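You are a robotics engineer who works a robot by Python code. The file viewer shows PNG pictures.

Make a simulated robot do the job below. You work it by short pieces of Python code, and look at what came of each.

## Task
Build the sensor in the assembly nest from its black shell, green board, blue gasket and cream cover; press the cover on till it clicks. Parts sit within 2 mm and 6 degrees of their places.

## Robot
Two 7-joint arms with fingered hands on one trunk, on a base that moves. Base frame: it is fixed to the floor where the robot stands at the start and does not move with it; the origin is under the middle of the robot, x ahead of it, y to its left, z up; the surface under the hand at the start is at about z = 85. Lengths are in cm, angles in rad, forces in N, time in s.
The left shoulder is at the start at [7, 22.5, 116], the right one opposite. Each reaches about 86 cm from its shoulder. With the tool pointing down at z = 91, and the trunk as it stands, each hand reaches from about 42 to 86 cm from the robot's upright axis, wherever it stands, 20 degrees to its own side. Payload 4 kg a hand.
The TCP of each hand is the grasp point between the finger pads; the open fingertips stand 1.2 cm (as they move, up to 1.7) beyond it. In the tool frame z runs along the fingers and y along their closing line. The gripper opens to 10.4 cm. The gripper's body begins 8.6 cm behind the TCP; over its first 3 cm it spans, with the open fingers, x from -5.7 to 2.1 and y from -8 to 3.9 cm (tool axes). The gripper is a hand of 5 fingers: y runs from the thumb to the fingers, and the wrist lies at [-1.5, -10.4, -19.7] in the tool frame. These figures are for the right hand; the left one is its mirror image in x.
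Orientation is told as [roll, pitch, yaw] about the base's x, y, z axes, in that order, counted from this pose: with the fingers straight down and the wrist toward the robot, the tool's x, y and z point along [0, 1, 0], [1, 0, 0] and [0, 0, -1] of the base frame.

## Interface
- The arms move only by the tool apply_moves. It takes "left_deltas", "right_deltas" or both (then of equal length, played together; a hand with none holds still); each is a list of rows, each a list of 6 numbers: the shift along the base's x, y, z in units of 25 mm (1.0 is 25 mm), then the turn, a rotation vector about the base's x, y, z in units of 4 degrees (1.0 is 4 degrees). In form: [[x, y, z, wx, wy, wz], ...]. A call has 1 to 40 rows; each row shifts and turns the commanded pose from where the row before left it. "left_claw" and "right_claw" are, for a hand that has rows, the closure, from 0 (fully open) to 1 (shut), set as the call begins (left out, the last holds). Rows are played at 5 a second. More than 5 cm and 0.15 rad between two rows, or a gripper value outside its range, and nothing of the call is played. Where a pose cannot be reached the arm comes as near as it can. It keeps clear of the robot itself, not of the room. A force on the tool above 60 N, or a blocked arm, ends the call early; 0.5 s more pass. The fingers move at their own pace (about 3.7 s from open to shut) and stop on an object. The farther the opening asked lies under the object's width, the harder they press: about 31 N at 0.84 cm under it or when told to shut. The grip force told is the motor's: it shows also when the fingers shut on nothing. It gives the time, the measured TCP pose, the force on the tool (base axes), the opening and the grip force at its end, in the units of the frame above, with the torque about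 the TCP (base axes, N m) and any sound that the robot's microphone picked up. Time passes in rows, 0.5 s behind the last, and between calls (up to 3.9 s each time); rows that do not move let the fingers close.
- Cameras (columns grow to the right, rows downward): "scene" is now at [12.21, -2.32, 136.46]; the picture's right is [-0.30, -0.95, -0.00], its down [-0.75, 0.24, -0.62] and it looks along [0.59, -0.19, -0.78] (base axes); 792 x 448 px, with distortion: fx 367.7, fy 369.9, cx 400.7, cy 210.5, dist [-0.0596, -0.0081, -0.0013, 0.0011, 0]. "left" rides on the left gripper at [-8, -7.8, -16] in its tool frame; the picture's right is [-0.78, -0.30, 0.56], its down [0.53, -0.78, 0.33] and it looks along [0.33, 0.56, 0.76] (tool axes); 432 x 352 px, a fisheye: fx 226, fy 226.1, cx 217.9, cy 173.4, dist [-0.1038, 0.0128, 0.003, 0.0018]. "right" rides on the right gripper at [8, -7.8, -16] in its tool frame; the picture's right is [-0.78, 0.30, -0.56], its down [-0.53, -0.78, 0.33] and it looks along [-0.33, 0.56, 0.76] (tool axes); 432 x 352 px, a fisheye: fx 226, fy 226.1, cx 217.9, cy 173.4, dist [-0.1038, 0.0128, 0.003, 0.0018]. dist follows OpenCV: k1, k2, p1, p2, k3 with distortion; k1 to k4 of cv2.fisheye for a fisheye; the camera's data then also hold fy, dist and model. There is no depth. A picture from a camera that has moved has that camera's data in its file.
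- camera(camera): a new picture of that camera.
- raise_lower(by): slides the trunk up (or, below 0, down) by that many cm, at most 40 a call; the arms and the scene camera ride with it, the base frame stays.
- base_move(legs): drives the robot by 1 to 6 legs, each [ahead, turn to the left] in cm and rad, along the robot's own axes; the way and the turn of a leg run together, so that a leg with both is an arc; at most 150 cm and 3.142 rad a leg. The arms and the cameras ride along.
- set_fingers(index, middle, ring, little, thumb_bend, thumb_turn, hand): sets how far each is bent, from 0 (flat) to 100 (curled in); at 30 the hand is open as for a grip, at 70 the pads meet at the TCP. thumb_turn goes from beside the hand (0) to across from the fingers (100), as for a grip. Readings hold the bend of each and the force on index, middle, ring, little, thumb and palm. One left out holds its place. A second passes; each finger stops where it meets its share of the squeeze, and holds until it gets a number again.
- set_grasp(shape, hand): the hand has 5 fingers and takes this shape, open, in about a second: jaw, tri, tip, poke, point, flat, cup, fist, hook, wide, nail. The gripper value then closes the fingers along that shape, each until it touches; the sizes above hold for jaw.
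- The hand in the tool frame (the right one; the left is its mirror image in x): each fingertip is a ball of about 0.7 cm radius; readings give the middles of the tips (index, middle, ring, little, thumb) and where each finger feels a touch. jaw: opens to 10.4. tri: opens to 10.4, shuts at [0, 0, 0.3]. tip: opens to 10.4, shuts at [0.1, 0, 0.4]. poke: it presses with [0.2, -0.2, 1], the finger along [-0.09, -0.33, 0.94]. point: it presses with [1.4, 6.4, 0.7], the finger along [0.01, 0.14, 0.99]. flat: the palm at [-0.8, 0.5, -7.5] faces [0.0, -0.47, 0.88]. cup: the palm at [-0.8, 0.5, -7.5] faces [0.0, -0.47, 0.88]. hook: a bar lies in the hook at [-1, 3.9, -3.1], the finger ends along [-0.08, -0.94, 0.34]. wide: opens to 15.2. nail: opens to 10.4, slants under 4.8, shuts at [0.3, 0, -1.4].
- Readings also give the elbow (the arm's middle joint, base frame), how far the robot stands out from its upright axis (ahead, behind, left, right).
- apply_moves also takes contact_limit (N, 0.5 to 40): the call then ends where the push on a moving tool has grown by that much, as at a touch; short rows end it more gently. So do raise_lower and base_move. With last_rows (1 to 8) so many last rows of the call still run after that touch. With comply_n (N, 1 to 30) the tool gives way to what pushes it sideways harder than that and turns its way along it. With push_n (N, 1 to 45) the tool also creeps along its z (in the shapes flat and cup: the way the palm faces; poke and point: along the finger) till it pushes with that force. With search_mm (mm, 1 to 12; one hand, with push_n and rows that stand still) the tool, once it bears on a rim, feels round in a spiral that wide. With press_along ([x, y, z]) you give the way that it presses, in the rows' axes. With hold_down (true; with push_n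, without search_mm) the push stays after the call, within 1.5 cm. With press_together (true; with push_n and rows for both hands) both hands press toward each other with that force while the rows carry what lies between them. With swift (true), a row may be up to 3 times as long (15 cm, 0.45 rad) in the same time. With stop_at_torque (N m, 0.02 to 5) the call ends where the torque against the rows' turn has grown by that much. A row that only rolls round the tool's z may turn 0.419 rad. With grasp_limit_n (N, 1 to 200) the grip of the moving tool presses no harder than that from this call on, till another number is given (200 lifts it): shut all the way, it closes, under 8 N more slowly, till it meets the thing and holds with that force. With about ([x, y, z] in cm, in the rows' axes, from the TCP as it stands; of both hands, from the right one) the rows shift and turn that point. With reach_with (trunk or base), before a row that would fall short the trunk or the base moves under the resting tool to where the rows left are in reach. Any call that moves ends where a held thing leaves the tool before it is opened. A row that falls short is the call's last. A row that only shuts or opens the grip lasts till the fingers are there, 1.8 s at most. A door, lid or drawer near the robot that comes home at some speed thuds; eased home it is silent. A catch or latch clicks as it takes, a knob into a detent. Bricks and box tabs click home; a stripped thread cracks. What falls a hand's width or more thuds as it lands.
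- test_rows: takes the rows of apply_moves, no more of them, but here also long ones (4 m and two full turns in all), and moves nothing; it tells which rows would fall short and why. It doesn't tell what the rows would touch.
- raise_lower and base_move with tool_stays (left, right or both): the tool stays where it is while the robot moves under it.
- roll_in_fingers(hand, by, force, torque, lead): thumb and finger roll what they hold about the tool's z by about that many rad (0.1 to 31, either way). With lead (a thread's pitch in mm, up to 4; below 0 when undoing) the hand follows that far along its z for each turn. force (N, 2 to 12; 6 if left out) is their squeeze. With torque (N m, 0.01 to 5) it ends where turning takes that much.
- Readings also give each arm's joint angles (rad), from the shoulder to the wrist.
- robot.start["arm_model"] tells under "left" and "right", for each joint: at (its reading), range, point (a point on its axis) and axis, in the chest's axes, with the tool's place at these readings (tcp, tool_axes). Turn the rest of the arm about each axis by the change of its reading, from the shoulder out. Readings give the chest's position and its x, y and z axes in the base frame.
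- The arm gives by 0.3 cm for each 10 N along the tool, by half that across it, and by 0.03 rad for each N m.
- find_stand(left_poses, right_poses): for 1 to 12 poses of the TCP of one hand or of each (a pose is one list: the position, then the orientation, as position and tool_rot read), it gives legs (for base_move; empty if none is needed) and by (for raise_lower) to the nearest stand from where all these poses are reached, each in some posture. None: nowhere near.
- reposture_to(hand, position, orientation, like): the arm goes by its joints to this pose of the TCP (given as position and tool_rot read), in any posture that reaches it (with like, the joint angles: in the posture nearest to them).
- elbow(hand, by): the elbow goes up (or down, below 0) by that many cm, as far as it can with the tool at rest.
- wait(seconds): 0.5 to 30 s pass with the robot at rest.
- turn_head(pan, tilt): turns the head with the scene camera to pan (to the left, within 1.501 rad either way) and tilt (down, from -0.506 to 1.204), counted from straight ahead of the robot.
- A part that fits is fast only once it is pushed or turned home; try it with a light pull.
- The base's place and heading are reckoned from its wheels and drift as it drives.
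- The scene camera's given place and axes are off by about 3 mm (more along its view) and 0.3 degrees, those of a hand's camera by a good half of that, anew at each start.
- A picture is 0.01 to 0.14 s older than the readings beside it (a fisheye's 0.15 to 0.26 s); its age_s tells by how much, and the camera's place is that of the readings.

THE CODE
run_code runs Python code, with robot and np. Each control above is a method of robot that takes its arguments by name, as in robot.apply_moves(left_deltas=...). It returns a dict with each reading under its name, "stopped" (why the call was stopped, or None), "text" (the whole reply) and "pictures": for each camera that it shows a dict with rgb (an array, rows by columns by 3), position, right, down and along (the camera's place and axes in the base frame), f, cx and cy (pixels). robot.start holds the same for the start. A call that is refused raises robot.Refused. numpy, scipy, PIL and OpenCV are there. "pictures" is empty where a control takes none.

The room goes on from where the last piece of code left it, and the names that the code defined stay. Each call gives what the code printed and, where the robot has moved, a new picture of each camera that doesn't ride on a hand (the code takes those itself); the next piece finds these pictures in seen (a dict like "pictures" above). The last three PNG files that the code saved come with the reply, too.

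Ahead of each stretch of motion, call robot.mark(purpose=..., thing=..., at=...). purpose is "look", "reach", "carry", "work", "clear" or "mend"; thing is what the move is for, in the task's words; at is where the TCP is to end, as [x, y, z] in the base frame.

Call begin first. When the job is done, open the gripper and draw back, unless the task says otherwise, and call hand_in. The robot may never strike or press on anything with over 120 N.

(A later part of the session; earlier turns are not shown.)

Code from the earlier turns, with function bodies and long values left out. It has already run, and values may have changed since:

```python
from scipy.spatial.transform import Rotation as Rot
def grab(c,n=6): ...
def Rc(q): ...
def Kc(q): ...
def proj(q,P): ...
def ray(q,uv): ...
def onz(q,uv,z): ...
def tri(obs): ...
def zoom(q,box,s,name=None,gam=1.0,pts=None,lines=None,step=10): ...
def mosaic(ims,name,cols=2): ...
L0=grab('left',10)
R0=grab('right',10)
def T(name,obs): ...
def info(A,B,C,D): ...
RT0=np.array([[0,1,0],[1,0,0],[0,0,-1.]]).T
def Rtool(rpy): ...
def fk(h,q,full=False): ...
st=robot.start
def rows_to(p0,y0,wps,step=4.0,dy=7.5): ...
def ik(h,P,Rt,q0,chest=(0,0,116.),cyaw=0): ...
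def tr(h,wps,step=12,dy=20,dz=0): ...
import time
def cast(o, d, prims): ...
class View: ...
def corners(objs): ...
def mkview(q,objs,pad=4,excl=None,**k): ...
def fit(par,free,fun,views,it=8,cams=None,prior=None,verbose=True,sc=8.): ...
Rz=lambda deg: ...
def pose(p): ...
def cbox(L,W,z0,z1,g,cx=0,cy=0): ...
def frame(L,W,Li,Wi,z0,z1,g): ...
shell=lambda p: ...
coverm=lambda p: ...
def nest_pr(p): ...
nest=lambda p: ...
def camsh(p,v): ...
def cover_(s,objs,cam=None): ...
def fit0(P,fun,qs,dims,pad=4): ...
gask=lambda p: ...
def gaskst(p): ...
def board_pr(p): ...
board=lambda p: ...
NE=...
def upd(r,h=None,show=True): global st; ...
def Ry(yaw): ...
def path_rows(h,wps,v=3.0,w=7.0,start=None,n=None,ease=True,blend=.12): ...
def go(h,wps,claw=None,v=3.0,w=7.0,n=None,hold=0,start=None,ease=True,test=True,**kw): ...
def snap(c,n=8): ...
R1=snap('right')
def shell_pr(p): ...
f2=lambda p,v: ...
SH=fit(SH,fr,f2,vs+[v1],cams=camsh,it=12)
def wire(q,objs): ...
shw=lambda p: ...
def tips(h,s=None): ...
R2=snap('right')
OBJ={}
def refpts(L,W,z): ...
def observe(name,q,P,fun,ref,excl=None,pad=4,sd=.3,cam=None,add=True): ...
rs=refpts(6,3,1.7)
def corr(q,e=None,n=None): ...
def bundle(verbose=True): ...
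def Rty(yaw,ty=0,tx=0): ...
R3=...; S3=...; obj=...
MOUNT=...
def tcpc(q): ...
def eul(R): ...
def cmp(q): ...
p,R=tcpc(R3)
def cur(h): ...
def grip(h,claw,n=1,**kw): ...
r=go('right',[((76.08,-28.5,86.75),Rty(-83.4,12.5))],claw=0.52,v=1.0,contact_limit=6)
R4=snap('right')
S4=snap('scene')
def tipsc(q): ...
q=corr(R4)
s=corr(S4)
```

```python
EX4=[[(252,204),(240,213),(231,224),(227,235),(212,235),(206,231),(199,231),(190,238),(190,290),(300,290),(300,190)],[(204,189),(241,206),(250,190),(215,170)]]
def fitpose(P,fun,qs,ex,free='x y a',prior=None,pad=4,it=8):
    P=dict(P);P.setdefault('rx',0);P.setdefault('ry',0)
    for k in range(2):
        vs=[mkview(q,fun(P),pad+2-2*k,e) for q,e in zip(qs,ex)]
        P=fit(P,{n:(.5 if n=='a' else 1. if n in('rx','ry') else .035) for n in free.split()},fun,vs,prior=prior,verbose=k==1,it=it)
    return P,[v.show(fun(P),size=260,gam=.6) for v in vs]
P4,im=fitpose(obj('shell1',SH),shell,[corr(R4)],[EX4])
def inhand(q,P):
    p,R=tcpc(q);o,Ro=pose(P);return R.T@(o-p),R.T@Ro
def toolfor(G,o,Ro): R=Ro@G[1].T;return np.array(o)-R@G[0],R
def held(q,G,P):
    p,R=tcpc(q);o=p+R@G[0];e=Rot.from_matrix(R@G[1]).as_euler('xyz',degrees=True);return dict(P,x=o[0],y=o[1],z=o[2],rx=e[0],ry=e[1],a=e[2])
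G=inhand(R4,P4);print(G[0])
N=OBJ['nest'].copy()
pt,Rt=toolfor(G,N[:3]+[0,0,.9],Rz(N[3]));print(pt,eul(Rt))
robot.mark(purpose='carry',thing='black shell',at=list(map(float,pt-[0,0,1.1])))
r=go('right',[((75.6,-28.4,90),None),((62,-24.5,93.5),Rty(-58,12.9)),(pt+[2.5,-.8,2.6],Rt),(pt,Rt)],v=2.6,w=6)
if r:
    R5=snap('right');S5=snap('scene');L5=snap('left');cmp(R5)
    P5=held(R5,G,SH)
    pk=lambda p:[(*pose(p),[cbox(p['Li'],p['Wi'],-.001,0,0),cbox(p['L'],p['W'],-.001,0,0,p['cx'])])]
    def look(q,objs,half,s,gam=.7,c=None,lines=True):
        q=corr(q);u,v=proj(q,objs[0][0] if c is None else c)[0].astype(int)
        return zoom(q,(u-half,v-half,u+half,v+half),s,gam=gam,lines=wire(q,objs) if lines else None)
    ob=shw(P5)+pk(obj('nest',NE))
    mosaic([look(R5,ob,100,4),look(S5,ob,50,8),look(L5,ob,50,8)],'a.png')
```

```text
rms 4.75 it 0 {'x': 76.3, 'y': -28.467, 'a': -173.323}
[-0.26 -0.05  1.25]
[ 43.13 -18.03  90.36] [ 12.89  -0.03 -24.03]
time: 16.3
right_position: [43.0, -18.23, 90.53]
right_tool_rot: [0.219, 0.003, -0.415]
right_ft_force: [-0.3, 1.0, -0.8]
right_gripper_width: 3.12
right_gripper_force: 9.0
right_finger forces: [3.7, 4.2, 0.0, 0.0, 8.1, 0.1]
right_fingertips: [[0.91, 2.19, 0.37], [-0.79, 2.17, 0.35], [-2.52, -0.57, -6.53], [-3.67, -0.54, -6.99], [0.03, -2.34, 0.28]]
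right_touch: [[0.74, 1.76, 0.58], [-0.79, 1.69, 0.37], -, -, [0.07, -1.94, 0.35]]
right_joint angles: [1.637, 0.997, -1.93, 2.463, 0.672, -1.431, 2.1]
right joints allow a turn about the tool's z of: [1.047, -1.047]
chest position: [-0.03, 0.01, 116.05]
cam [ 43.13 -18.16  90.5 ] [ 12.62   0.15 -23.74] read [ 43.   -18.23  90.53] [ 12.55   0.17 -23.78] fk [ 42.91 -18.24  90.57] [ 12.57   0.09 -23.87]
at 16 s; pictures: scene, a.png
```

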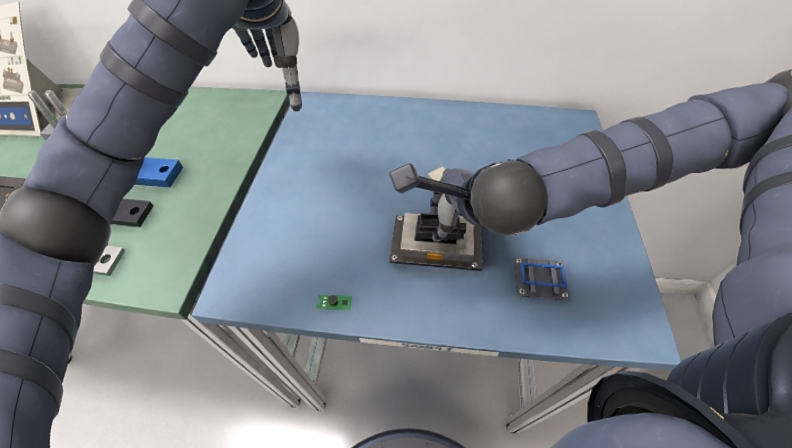

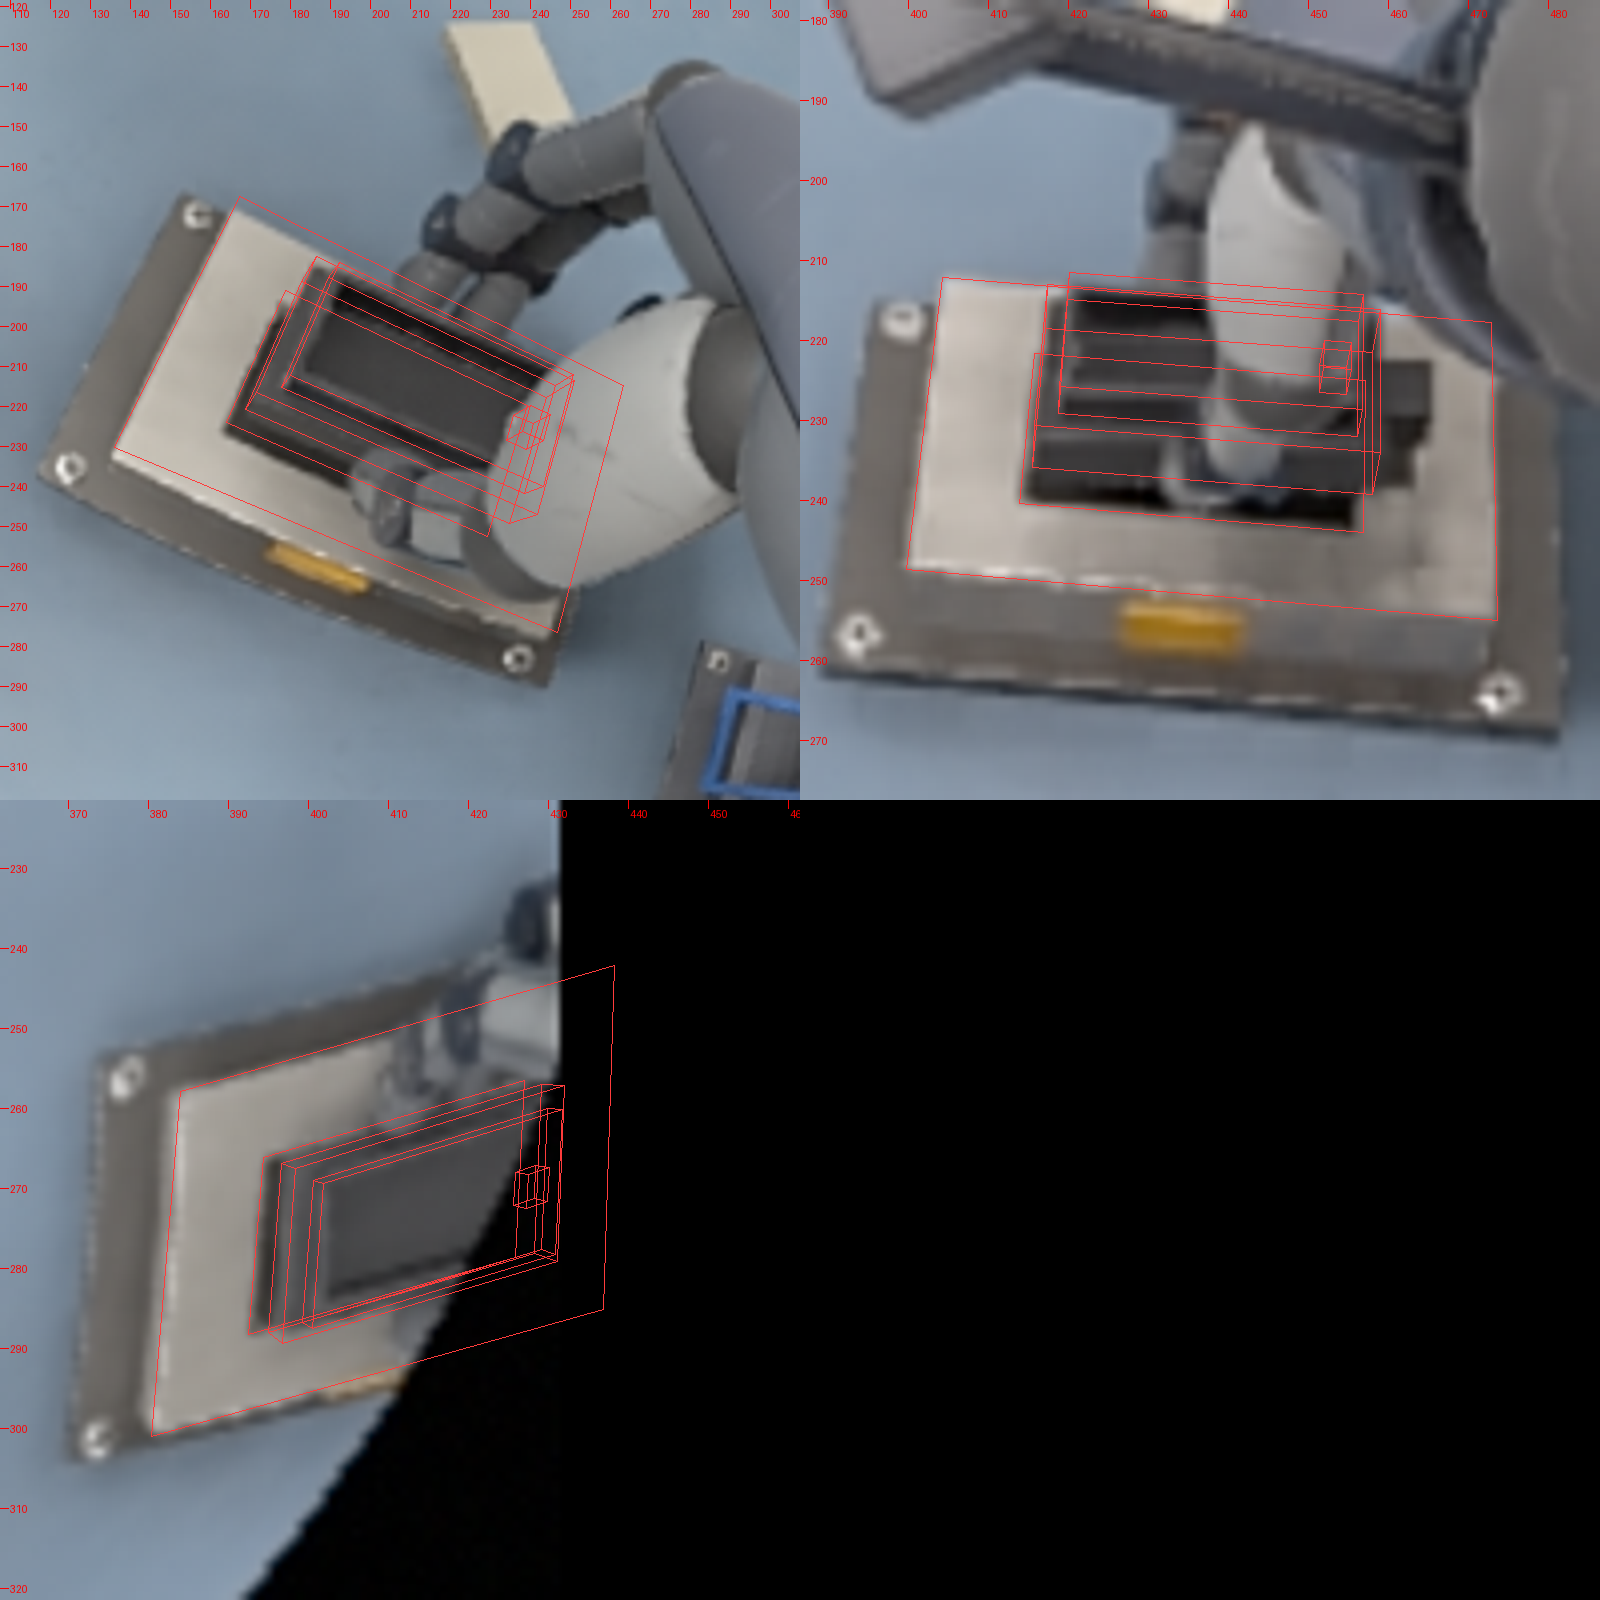

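```python
upd(robot.wait(seconds=.5),'right',False)
R5=snap('right');S5=snap('scene');L5=snap('left');cmp(R5)
nest_pr0=nest_pr
def nest_pr(p):
    c=p['cx']
    return nest_pr0(p)+[('c',c+a*p['sx'],b*p['sy'],.42,-p['H'],-p['H']+.12,21) for a in(1,-1) for b in(1,-1)]+[('b',c-1.2,c+1.2,-p['W']/2-p['tw'],-p['W']/2+.01,p['t0'],p['t1'],22)]
NE.update(sx=6.6,sy=3.75,tw=.2,t0=-1.6,t1=-.5)
def ex(q,objs): pass
EXR=[[(300,180),(252,202),(240,212),(231,224),(227,235),(212,235),(206,231),(199,231),(193,238),(195,248),(202,257),(222,261),(228,268),(243,271),(260,263),(300,250)],[(203,189),(241,206),(250,190),(250,150),(212,165)]]
EXS=[[(429,190),(429,215),(437,215),(437,229),(431,232),(431,241),(448,242),(450,233),(458,229),(459,215),(468,219),(478,226),(495,232),(495,190)]]
EXL=[[(407,262),(409,250),(417,242),(432,225),(432,256)],[(410,285),(410,292),(420,292),(420,280)]]
NW=obj('nest',NE)
def pre(P,s): return {s+k:v for k,v in P.items()}
def sub(P,s): return {k[len(s):]:v for k,v in P.items() if k.startswith(s)}
def cams2(p,v):
    k=v.k;c=N[:3];R=Rz(p['cz%d'%k])
    return c+R@(v.q['position']-c)+Rc(v.q)@np.array([p['cu%d'%k],p['cv%d'%k],p['cw%d'%k]]),R@Rc(v.q)
def relfit(qs,exs,P,fun,fixed,free='x y z a rx ry',extra={},prior={},par={},pad=4,size=330,roi=None,sdw=.08):
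    Q={**pre(P,'o_'),**par};Q.setdefault('o_rx',0);Q.setdefault('o_ry',0)
    f=lambda p:fun(sub(p,'o_'))+fixed(p)
    vs=[mkview(corr(q),roi or f(Q),pad,e,ss=3) for q,e in zip(qs,exs)];fr={};pr=dict(prior)
    for k,v in enumerate(vs):
        v.k=k
        for c,h,sd in (('cu',.04,.2),('cv',.04,.2),('cw',.1,sdw),('cz',.3,.15)): Q[c+str(k)]=0;fr[c+str(k)]=h;pr[c+str(k)]=(0,sd)
    fo={'o_'+n:(.5 if n=='a' else 1. if n in('rx','ry') else .035) for n in free.split()}
    Q=fit(Q,{**{k:v for k,v in fr.items() if k[:2] in('cu','cv')},**{k:v for k,v in fo.items() if k in('o_x','o_y','o_z')}},f,vs,cams=cams2,prior=pr,verbose=False,it=4)
    Q=fit(Q,{**fr,**fo,**extra},f,vs,cams=cams2,prior=pr,it=6)
    Po=sub(Q,'o_');d=Rz(N[3]).T@(pose(Po)[0]-N[:3])
    print('in nest frame u,v,z',d,'yaw',round((Po['a']-N[3]+180)%360-180,2),'rx,ry',round(Po['rx'],1),round(Po['ry'],1))
    mosaic([v.show(f(Q),cams2(Q,v),size=size,gam=.6) for v in vs],'fit.png',1)
    return Q,Po
t0=time.time()
Q,P5=relfit([R5,S5,L5],[EXR,EXS,EXL],held(R5,G,SH),shell,lambda p:nest(sub(p,'n_')),par=pre(NW,'n_'),extra={**{'n_'+k:.04 for k in 'L W Li Wi H Lb Wb sx sy tw t0 t1'.split()},**{'o_'+k:.04 for k in 'L W h1 h2 Lr Wr'.split()}},size=480)
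print(time.time()-t0,{k:round(float(v),2) for k,v in held(R5,G,SH).items() if k in 'x y z a rx ry'.split()})
```

```text
cam [ 43.16 -18.17  90.53] [ 12.6    0.18 -23.77] read [ 43.02 -18.24  90.55] [ 12.55   0.17 -23.89] fk [ 43.01 -18.27  90.64] [ 12.55   0.01 -23.92]
rms 11.22 it 5 {'cu0': 0.025, 'cv0': 0.031, 'cw0': -0.155, 'cz0': -0.026, 'cu1': 0.005, 'cv1': 0.028, 'cw1': 0.087, 'cz1': -0.344, 'cu2': -0.0, 'cv2': 0.02, 'cw2': 0.05, 'cz2': 0.134, 'o_x': 43.004, 'o_y': -18.195, 'o_z': 89.052, 'o_a': -113.46, 'o_rx': -2.736, 'o_ry': -4.156, 'n_L': 11.496, 'n_W': 7.258, 'n_Li': 6.813, 'n_Wi': 3.736, 'n_H': 2.139, 'n_Lb': 14.726, 'n_Wb': 9.131, 'n_sx': 6.69, 'n_sy': 4.002, 'n_tw': 0.278, 'n_t0': -1.679, 'n_t1': -0.489, 'o_L': 6.612, 'o_W': 3.602, 'o_h1': 1.389, 'o_h2': 2.321, 'o_Lr': 5.641, 'o_Wr': 2.798}
in nest frame u,v,z [ 0.22 -0.    0.86] yaw 0.31 rx,ry -2.7 -4.2
30.540743589401245 {'x': 43.11, 'y': -18.13, 'z': 89.25, 'a': -113.5, 'rx': -0.21, 'ry': -0.29}
at 17 s; pictures: scene, fit.png
```

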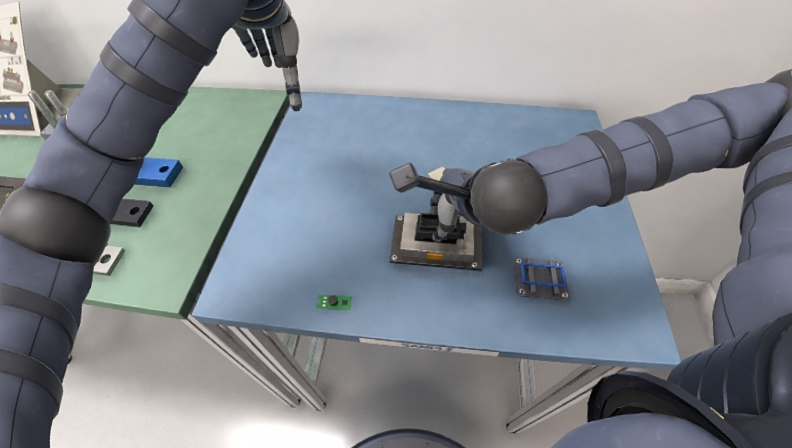

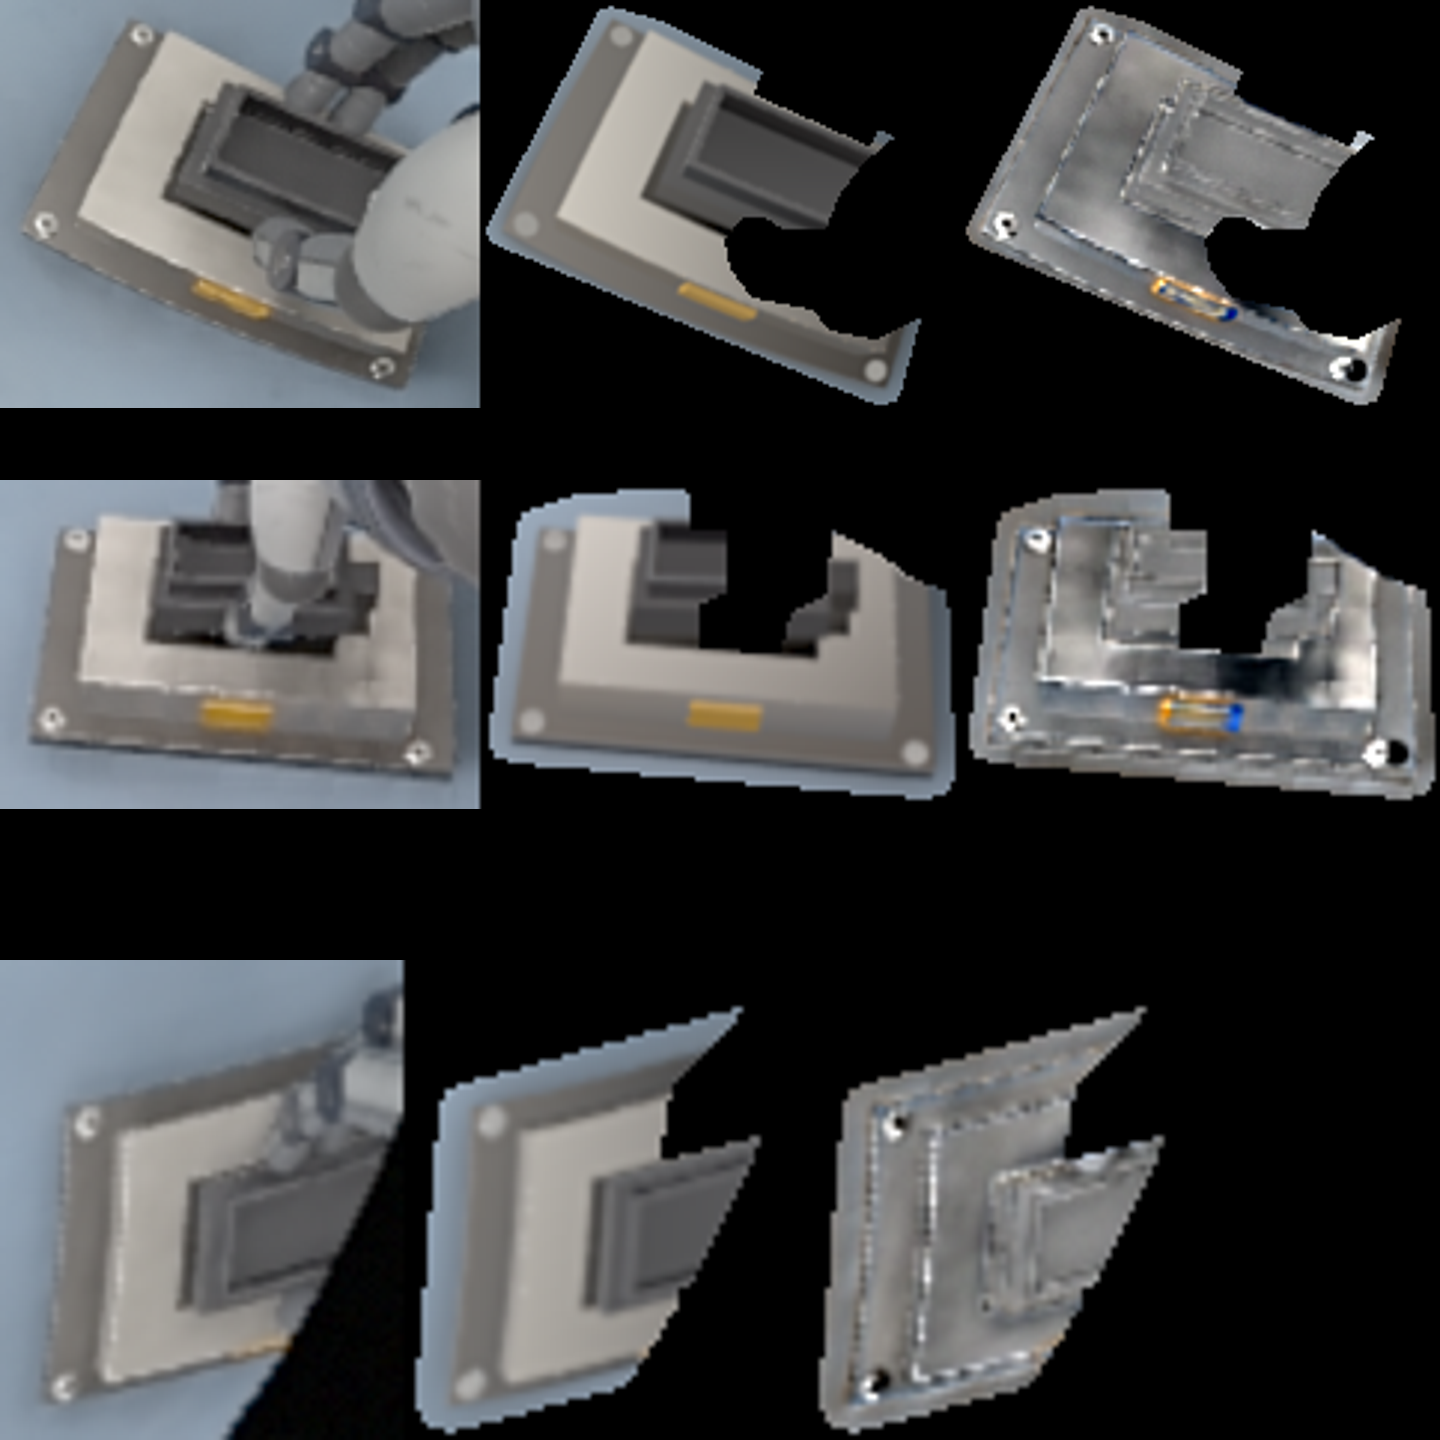

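```python
def nest_pr(p):
    c=p['cx']
    return nest_pr0(p)+[('c',p['sc']+a*p['sx'],b*p['sy'],.42,-p['H'],-p['H']+.12,21) for a in(1,-1) for b in(1,-1)]+[('c',p['sc']+a*p['sx'],b*p['sy'],.17,-p['H'],-p['H']+.125,23) for a in(1,-1) for b in(1,-1)]+[('b',p['tc']-1.2,p['tc']+1.2,-p['W']/2-p['tw'],-p['W']/2+.01,p['t0'],p['t1'],22)]
NW=sub(Q,'n_');NW.update(sc=.03,sx=6.5,tc=0.03)
Q,P5=relfit([R5,S5,L5],[EXR,EXS,EXL],P5,shell,lambda p:nest(sub(p,'n_')),par=pre(NW,'n_'),extra={**{'n_'+k:.04 for k in 'cx sc tc sx sy H'.split()},**{'o_'+k:.04 for k in 'h1 h2 Lr hf'.split()}},size=330)
NW=sub(Q,'n_')
mosaic([zoom(R4,(160,170,260,250),8,gam=.5),zoom(R5,(160,170,260,250),8,gam=.5)],'a.png')
```

```text
rms 10.06 it 4 {'cu0': 0.01, 'cv0': 0.035, 'cw0': -0.11, 'cz0': -0.027, 'cu1': -0.007, 'cv1': 0.011, 'cw1': 0.08, 'cz1': -0.22, 'cu2': -0.011, 'cv2': 0.022, 'cw2': 0.044, 'cz2': 0.043, 'o_x': 42.995, 'o_y': -18.175, 'o_z': 89.131, 'o_a': -113.847, 'o_rx': -2.796, 'o_ry': -4.726, 'n_cx': 0.266, 'n_sc': 0.001, 'n_tc': -0.016, 'n_sx': 6.424, 'n_sy': 4.035, 'n_H': 2.117, 'o_h1': 1.35, 'o_h2': 2.262, 'o_Lr': 5.604, 'o_hf': 1.175}
in nest frame u,v,z [ 0.21 -0.02  0.94] yaw -0.08 rx,ry -2.8 -4.7
at 17 s; pictures: fit.png, a.png
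```

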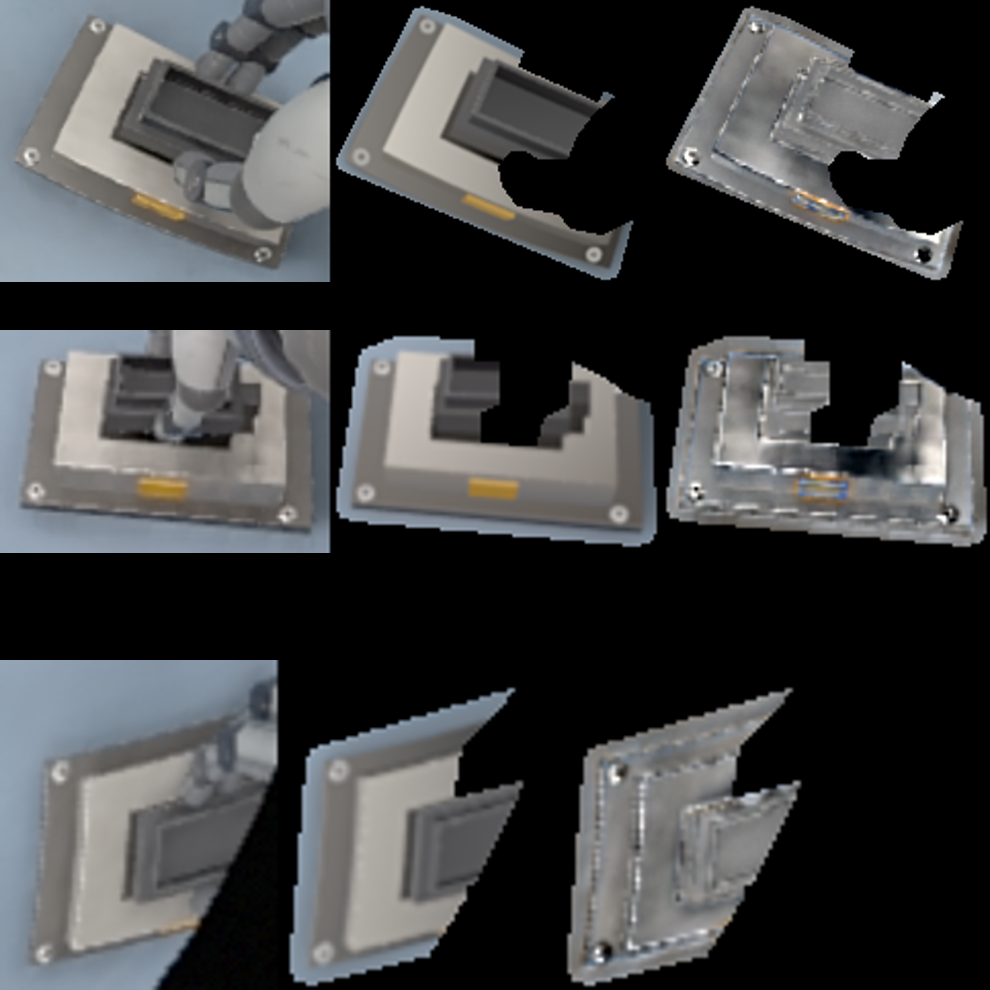

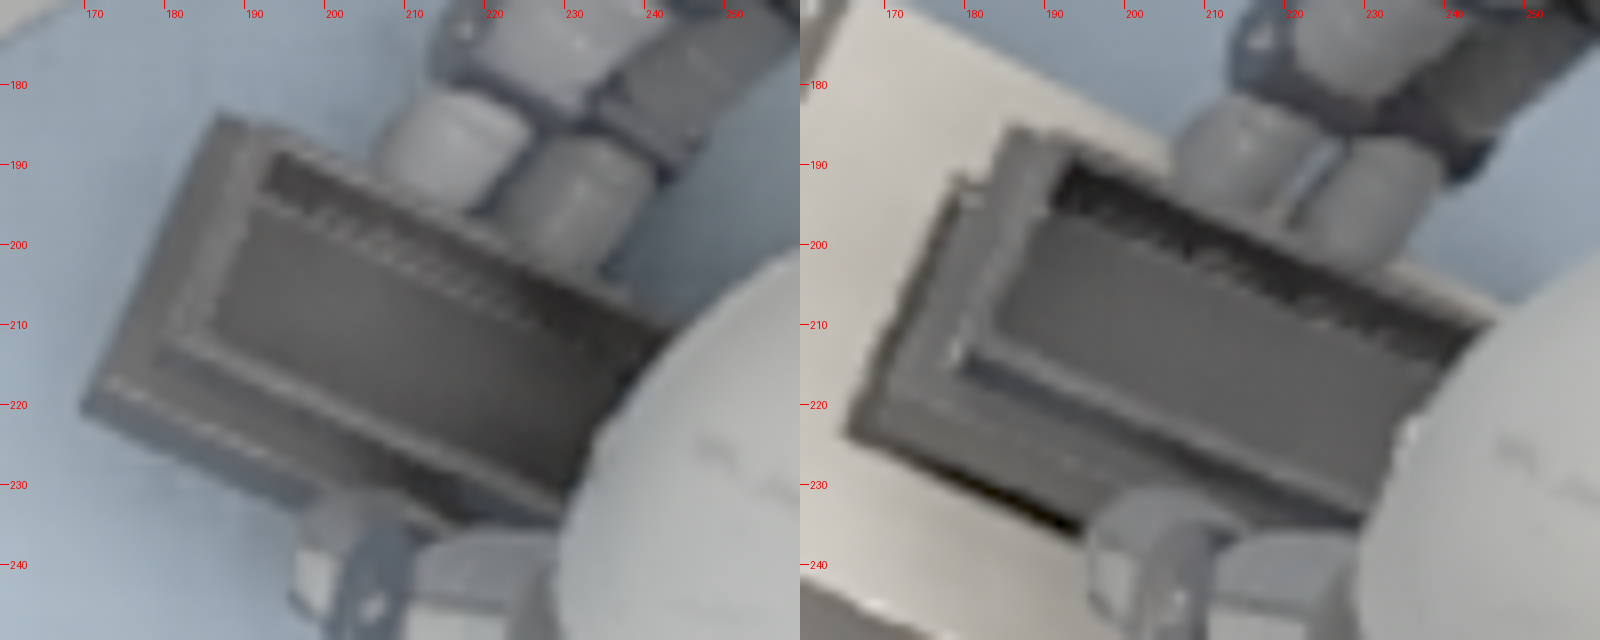

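```python
SH.update({k:P5[k] for k in 'L W h1 h2 Lr Wr hf'.split()})
G=inhand(R5,P5)
p1,Rt=toolfor(G,N[:3]+[0,0,.25],Rz(N[3]))
print(p1,eul(Rt),(p1+np.array(st['right_fingertips'])@Rt.T)[:,2]-N[2]-.25)
r=go('right',[(p1,Rt),(p1-[0,0,.75],None)],v=.2,w=2,ease=False,contact_limit=2.5,hold=2)
R6=snap('right');S6=snap('scene');L6=snap('left');cmp(R6)
EXS=[[(428,190),(428,219),(435,219),(435,231),(430,236),(430,245),(447,246),(449,238),(456,233),(458,219),(468,221),(478,228),(495,234),(495,190)]]
ob=shw(held(R6,G,SH))+pk(NW)
mosaic([look(R6,ob,66,6,lines=False),look(S6,ob,40,10,lines=False)],'a.png')
nestW=lambda p:nest(NW)
Q,P6=relfit([R6,S6,L6],[EXR,EXS,EXL],held(R6,G,SH),shell,nestW)
```

```text
[ 43.15 -18.06  89.84] [ 17.32  -2.62 -23.67] [1.42 0.93 6.85 6.95 1.04]
time: 18.9
right_position: [42.93, -18.22, 89.34]
right_tool_rot: [0.302, -0.051, -0.42]
right_ft_force: [-0.2, 0.4, 0.4]
right_gripper_width: 3.11
right_gripper_force: 9.2
right_finger forces: [3.1, 5.0, 0.0, 0.1, 8.0, 0.1]
right_fingertips: [[0.75, 2.15, 0.4], [-0.79, 2.17, 0.35], [-2.52, -0.57, -6.53], [-3.67, -0.54, -6.99], [0.03, -2.34, 0.28]]
right_touch: [[0.66, 1.75, 0.71], [-0.9, 1.86, 0.52], -, -, [-0.01, -1.87, 0.31]]
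right_joint angles: [1.559, 1.037, -1.958, 2.489, 0.478, -1.391, 2.169]
right joints allow a turn about the tool's z of: [1.047, -1.222]
chest position: [-0.05, 0.02, 116.04]
stopped in row 8 (right hand): the force on the tool changed by as much as was asked; the commanded pose now lies on the row's line, as far along as the tool got
cam [ 43.06 -18.05  89.27] [ 17.28  -2.92 -23.85] read [ 42.93 -18.22  89.34] [ 17.3   -2.92 -24.06] fk [ 43.   -18.13  89.47] [ 17.29  -3.   -23.94]
rms 10.87 it 2 {'cu0': 0.011, 'cv0': -0.126, 'cw0': -0.064, 'cz0': -0.141, 'cu1': -0.006, 'cv1': 0.019, 'cw1': 0.1, 'cz1': -0.221, 'cu2': 0.009, 'cv2': 0.034, 'cw2': 0.082, 'cz2': 0.033, 'o_x': 43.135, 'o_y': -18.065, 'o_z': 87.89, 'o_a': -113.449, 'o_rx': -0.272, 'o_ry': -2.755}
in nest frame u,v,z [ 0.05  0.07 -0.3 ] yaw 0.32 rx,ry -0.3 -2.8
at 19 s; pictures: scene, a.png, fit.png
```

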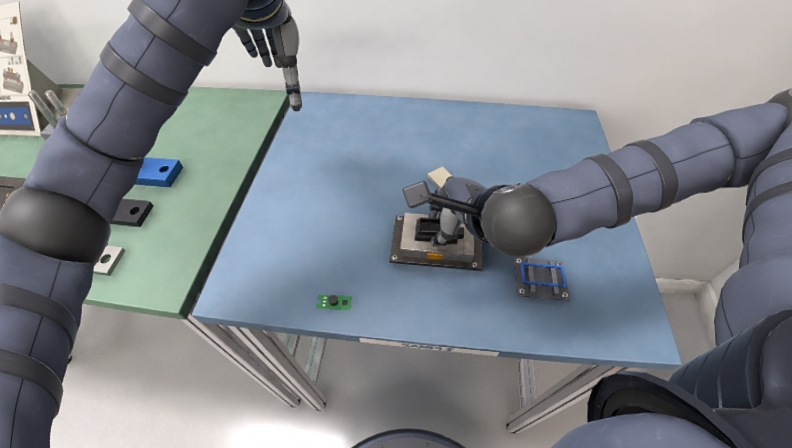

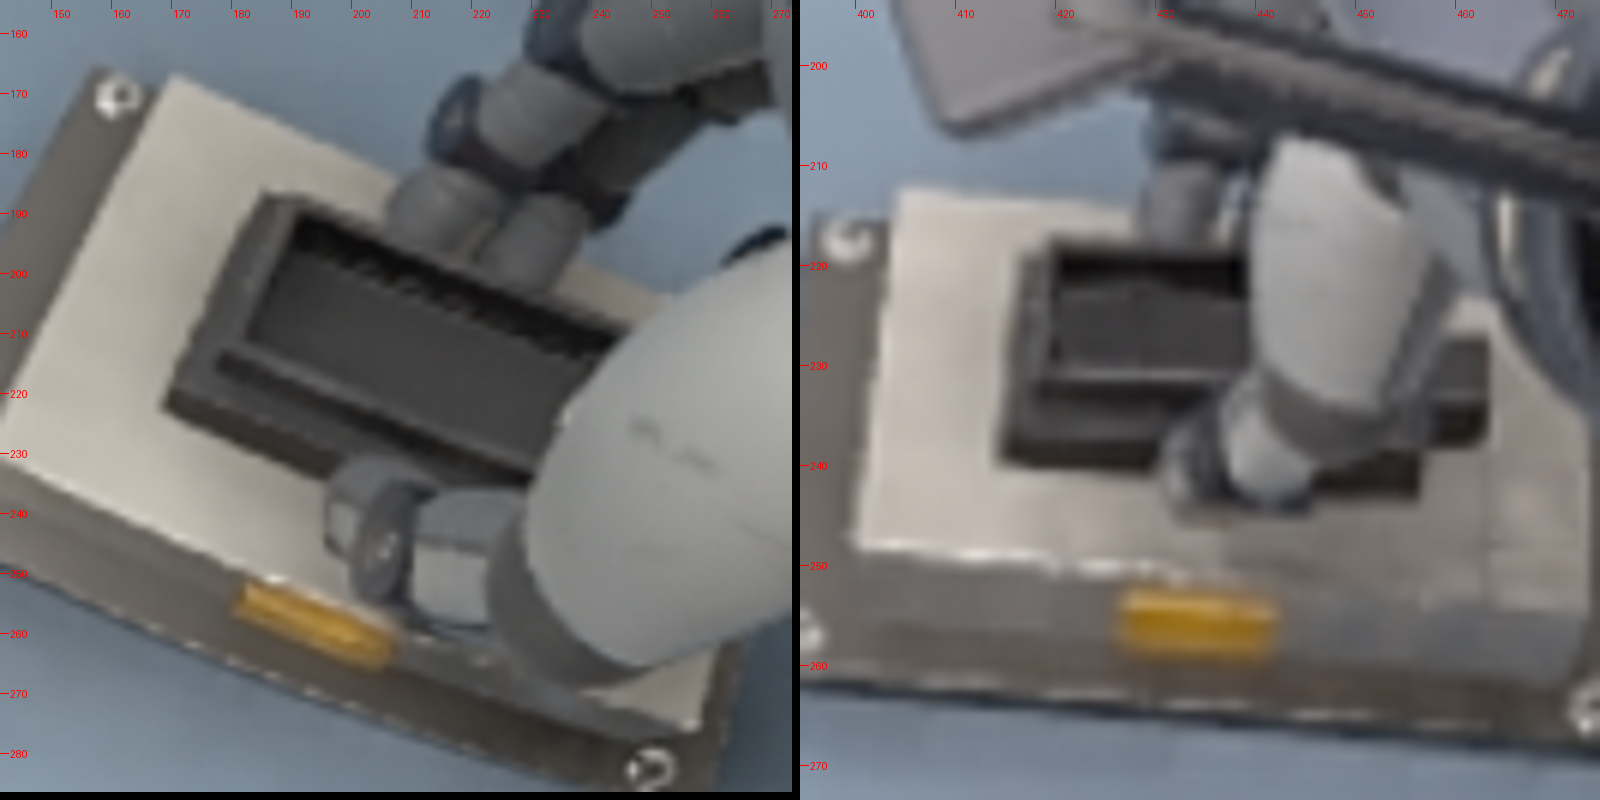

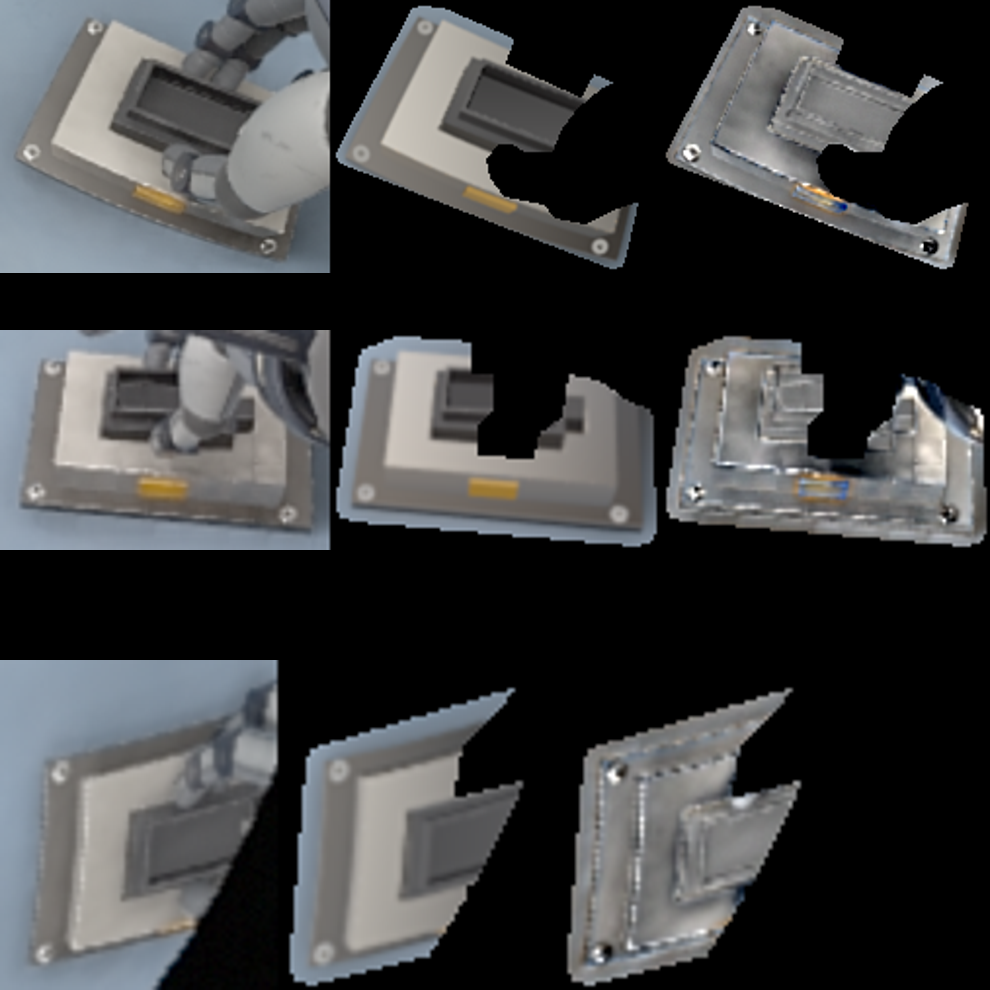

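```python
robot.mark(purpose='clear',thing='black shell',at=[36,-31,97])
grip('right',0.5)
def tst(h,wps,**k):
    rows=path_rows(h,wps,**k);print(h,[w[1] for w in wps if np.isscalar(w[1])],len(rows),robot.test_rows(**{h+'_deltas':rows})['text'].split('\n')[0][:230])
p,R=cur('right')
for P,Y in [((36,-31,97),66),((33,-31.5,93),66),((31.7,-31.5,90),66),((38,-32,95),40),((40,-34,95),20)]:
    tst('right',[(p+[0,0,3.5],None),(P,Y)])
tst('right',[(p+[0,0,3.5],None),((36,-31,93),66),((31.7,-31.5,89),66),((31.7,-31.5,86.8),66)])
R7=snap('right');S7=snap('scene');L7=snap('left')
mosaic([look(R7,ob,66,6,lines=False),look(S7,ob,40,10,lines=False)],'a.png')
```

```text
time: 20.4
left_mean force: [-0.05, -0.18, 0.06]
right_position: [42.95, -18.23, 89.31]
right_tool_rot: [0.302, -0.051, -0.42]
right_ft_force: [0.0, -0.1, 1.5]
right_mean force: [-0.04, -0.02, 0.61]
right_gripper_width: 5.33
right_gripper_force: 0.1
right_finger forces: [0.0, 0.0, 0.0, 0.0, 0.3, 0.0]
right_fingertips: [[0.91, 3.31, 0.42], [-0.75, 3.2, 0.41], [-2.57, -0.77, -5.67], [-3.59, -0.77, -6.36], [-0.04, -3.58, 0.37]]
right_joint angles: [1.559, 1.038, -1.96, 2.489, 0.478, -1.389, 2.169]
right joints allow a turn about the tool's z of: [1.047, -1.222]
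chest position: [-0.04, 0.01, 116.04]
right [66] 16 right hand would fall short: row 2, 3, 4 (row 2: joint 4 at its end (1 is at the shoulder); short by 1.0 cm and 0.017 rad; another posture of the arm reaches the last pose; with reach_with the robot looks for a place from which th
right [66] 16 right hand would fall short: row 2, 3, 4, 5, 7 (row 2: joint 4 at its end (1 is at the shoulder); short by 1.0 cm and 0.017 rad; another posture of the arm reaches the last pose; with reach_with the robot looks for a place from wh
right [66] 16 right hand would fall short: row 2, 3, 4, 5, 6 (row 2: joint 4 at its end (1 is at the shoulder); short by 0.9 cm and 0.017 rad; another posture of the arm reaches the last pose; with reach_with the robot looks for a place from wh
right [40] 13 right hand would fall short: row 2, 3 (row 2: joint 4 at its end (1 is at the shoulder); short by 1.0 cm and 0.017 rad; another posture of the arm reaches the last pose; with reach_with the robot looks for a place from which the r
right [20] 10 right hand would fall short: row 2 (row 2: joint 4 at its end (1 is at the shoulder); short by 1.0 cm and 0.017 rad; another posture of the arm reaches the last pose; with reach_with the robot looks for a place from which the rows
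right [66, 66, 66] 19 right hand would fall short: row 2, 3 (row 2: joint 4 at its end (1 is at the shoulder); short by 0.9 cm and 0.017 rad; another posture of the arm reaches the last pose; with reach_with the robot looks for a place from which the r
at 20 s; pictures: scene, a.png
```

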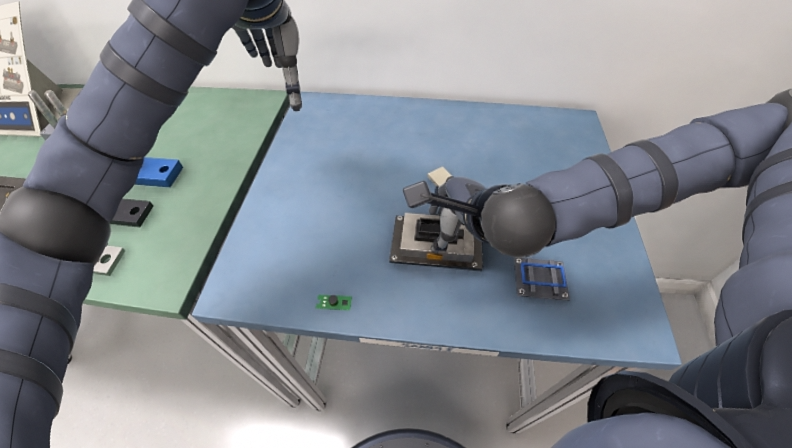

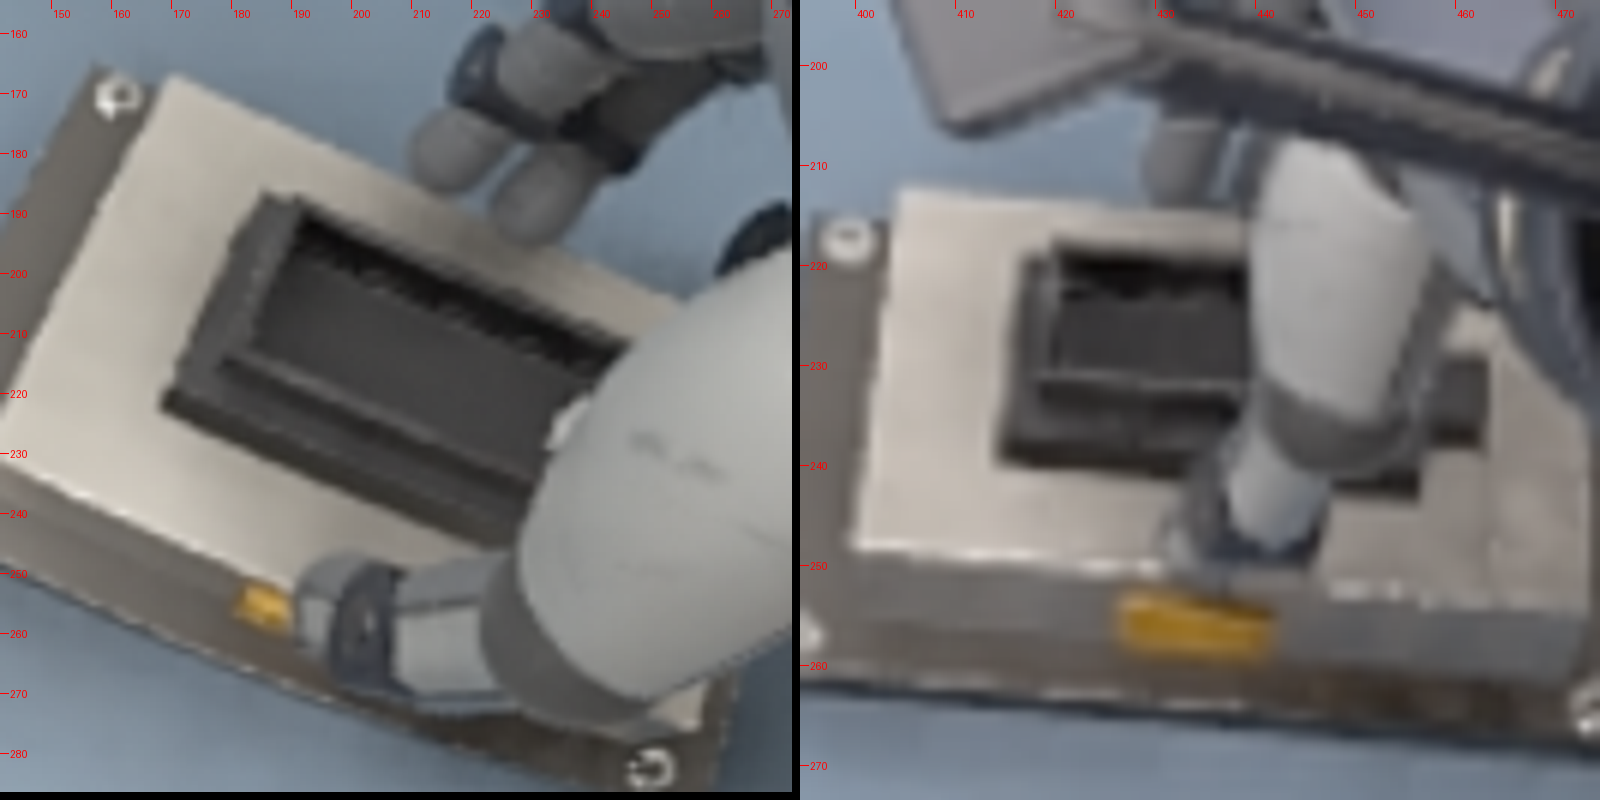

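```python
for P,Y in [((36,-31,97),66),((33,-31.5,93),66),((31.7,-31.5,90),66),((36,-34,93),66)]:
    tst('right',[(p+[0,0,3.0],Rty(-24,8)),(p+[0,-3,4],Ry(5)),(P,Y)])
tst('right',[(p+[0,0,3.0],Rty(-24,8)),(p+[0,-3,4],Ry(25)),((36,-31,92),66),((31.7,-31.5,89),66),((31.7,-31.5,86.8),66)])
for dz in (0,3,6):
  for y0 in (70,62,55,48):
    print(dz,end=' ')
    tst('left',[((41,.3,93-dz),y0),((37.7,.3,89-dz),y0),((37.7,.3,86.3-dz),y0),((37.7,.3,91-dz),y0),((43,-18,94-dz),y0-92),((43,-18,93-dz),y0-184),((43,-18,90-dz),y0-184)],v=6,w=12)
```

```text
right [66] 16 every row is in reach
right [66] 16 every row is in reach
right [66] 16 every row is in reach
right [66] 16 every row is in reach
right [66, 66, 66] 19 every row is in reach
0 left [70, 70, 70, 70, -22, -114, -114] 26 every row is in reach
0 left [62, 62, 62, 62, -30, -122, -122] 25 every row is in reach
0 left [55, 55, 55, 55, -37, -129, -129] 25 every row is in reach
0 left [48, 48, 48, 48, -44, -136, -136] 24 every row is in reach
3 left [70, 70, 70, 70, -22, -114, -114] 26 left hand would fall short: row 8 (row 8: joint 6, 7 at its end (1 is at the shoulder); short by 2.5 cm and 0.0 rad; another posture of the arm reaches the last pose; with reach_with the robot looks for a place from which the rows
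3 left [62, 62, 62, 62, -30, -122, -122] 25 every row is in reach
3 left [55, 55, 55, 55, -37, -129, -129] 25 every row is in reach
3 left [48, 48, 48, 48, -44, -136, -136] 24 every row is in reach
6 left [70, 70, 70, 70, -22, -114, -114] 26 left hand would fall short: row 8 (row 8: joint 6, 7 at its end (1 is at the shoulder); short by 2.2 cm and 0.0 rad; another posture of the arm reaches the last pose; with reach_with the robot looks for a place from which the rows
6 left [62, 62, 62, 62, -30, -122, -122] 25 every row is in reach
6 left [55, 55, 55, 55, -37, -129, -129] 25 every row is in reach
6 left [48, 48, 48, 48, -44, -136, -136] 25 every row is in reach
at 20 s; pictures: scene
```

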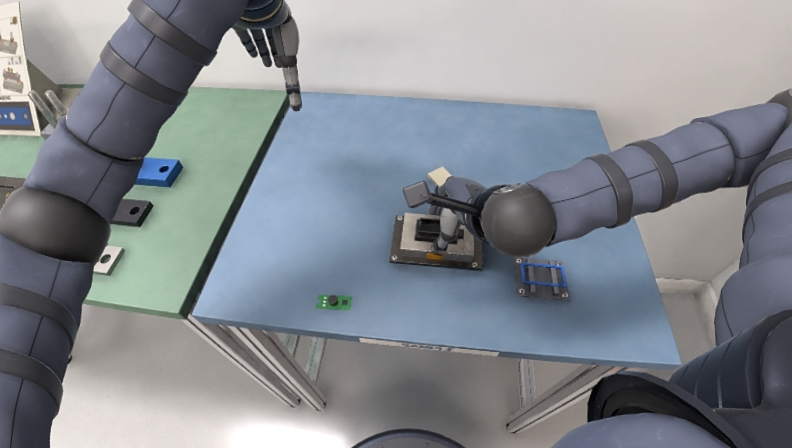

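```python
robot.mark(purpose='clear',thing='black shell',at=[31.7,-31.7,90.5])
r=go('right',[(p+[0,0,3.0],Rty(-24,8)),(p+[0,-3,4],Ry(5)),((31.7,-31.7,90.5),66)],claw=0.17,hold=1)
R8=snap('right');S8=snap('scene');L8=snap('left');cmp(R8)
zoom(R8,(0,0,432,352),3,'a.png',step=20)
mosaic([look(R8,ob,66,6,lines=False,gam=.6),look(S8,ob,40,10,lines=False,gam=.6)],'b.png')
```

```text
time: 24.2
right_position: [31.49, -31.66, 90.61]
right_tool_rot: [0.001, -0.002, 1.152]
right_ft_force: [0.6, -0.1, 0.2]
right_gripper_width: 8.84
right_gripper_force: 0.2
right_finger forces: [0.0, 0.1, 0.0, 0.1, 0.0, 0.0]
right_fingertips: [[0.78, 4.95, 0.27], [-0.83, 5.07, 0.44], [-2.47, -0.61, -5.64], [-3.69, -0.89, -6.13], [0.03, -5.05, 0.32]]
right_joint angles: [1.838, 1.836, -2.007, 2.311, 1.852, -0.997, -0.806]
right joints allow a turn about the tool's z of: [0.524, -3.142]
chest position: [-0.05, 0.0, 116.04]
cam [ 31.49 -31.43  90.63] [ 0.05 -0.07 66.09] read [ 31.49 -31.66  90.61] [ 0.06 -0.11 66.  ] fk [ 31.49 -31.63  90.74] [ 0.07 -0.05 65.95]
at 24 s; pictures: scene, a.png, b.png
```

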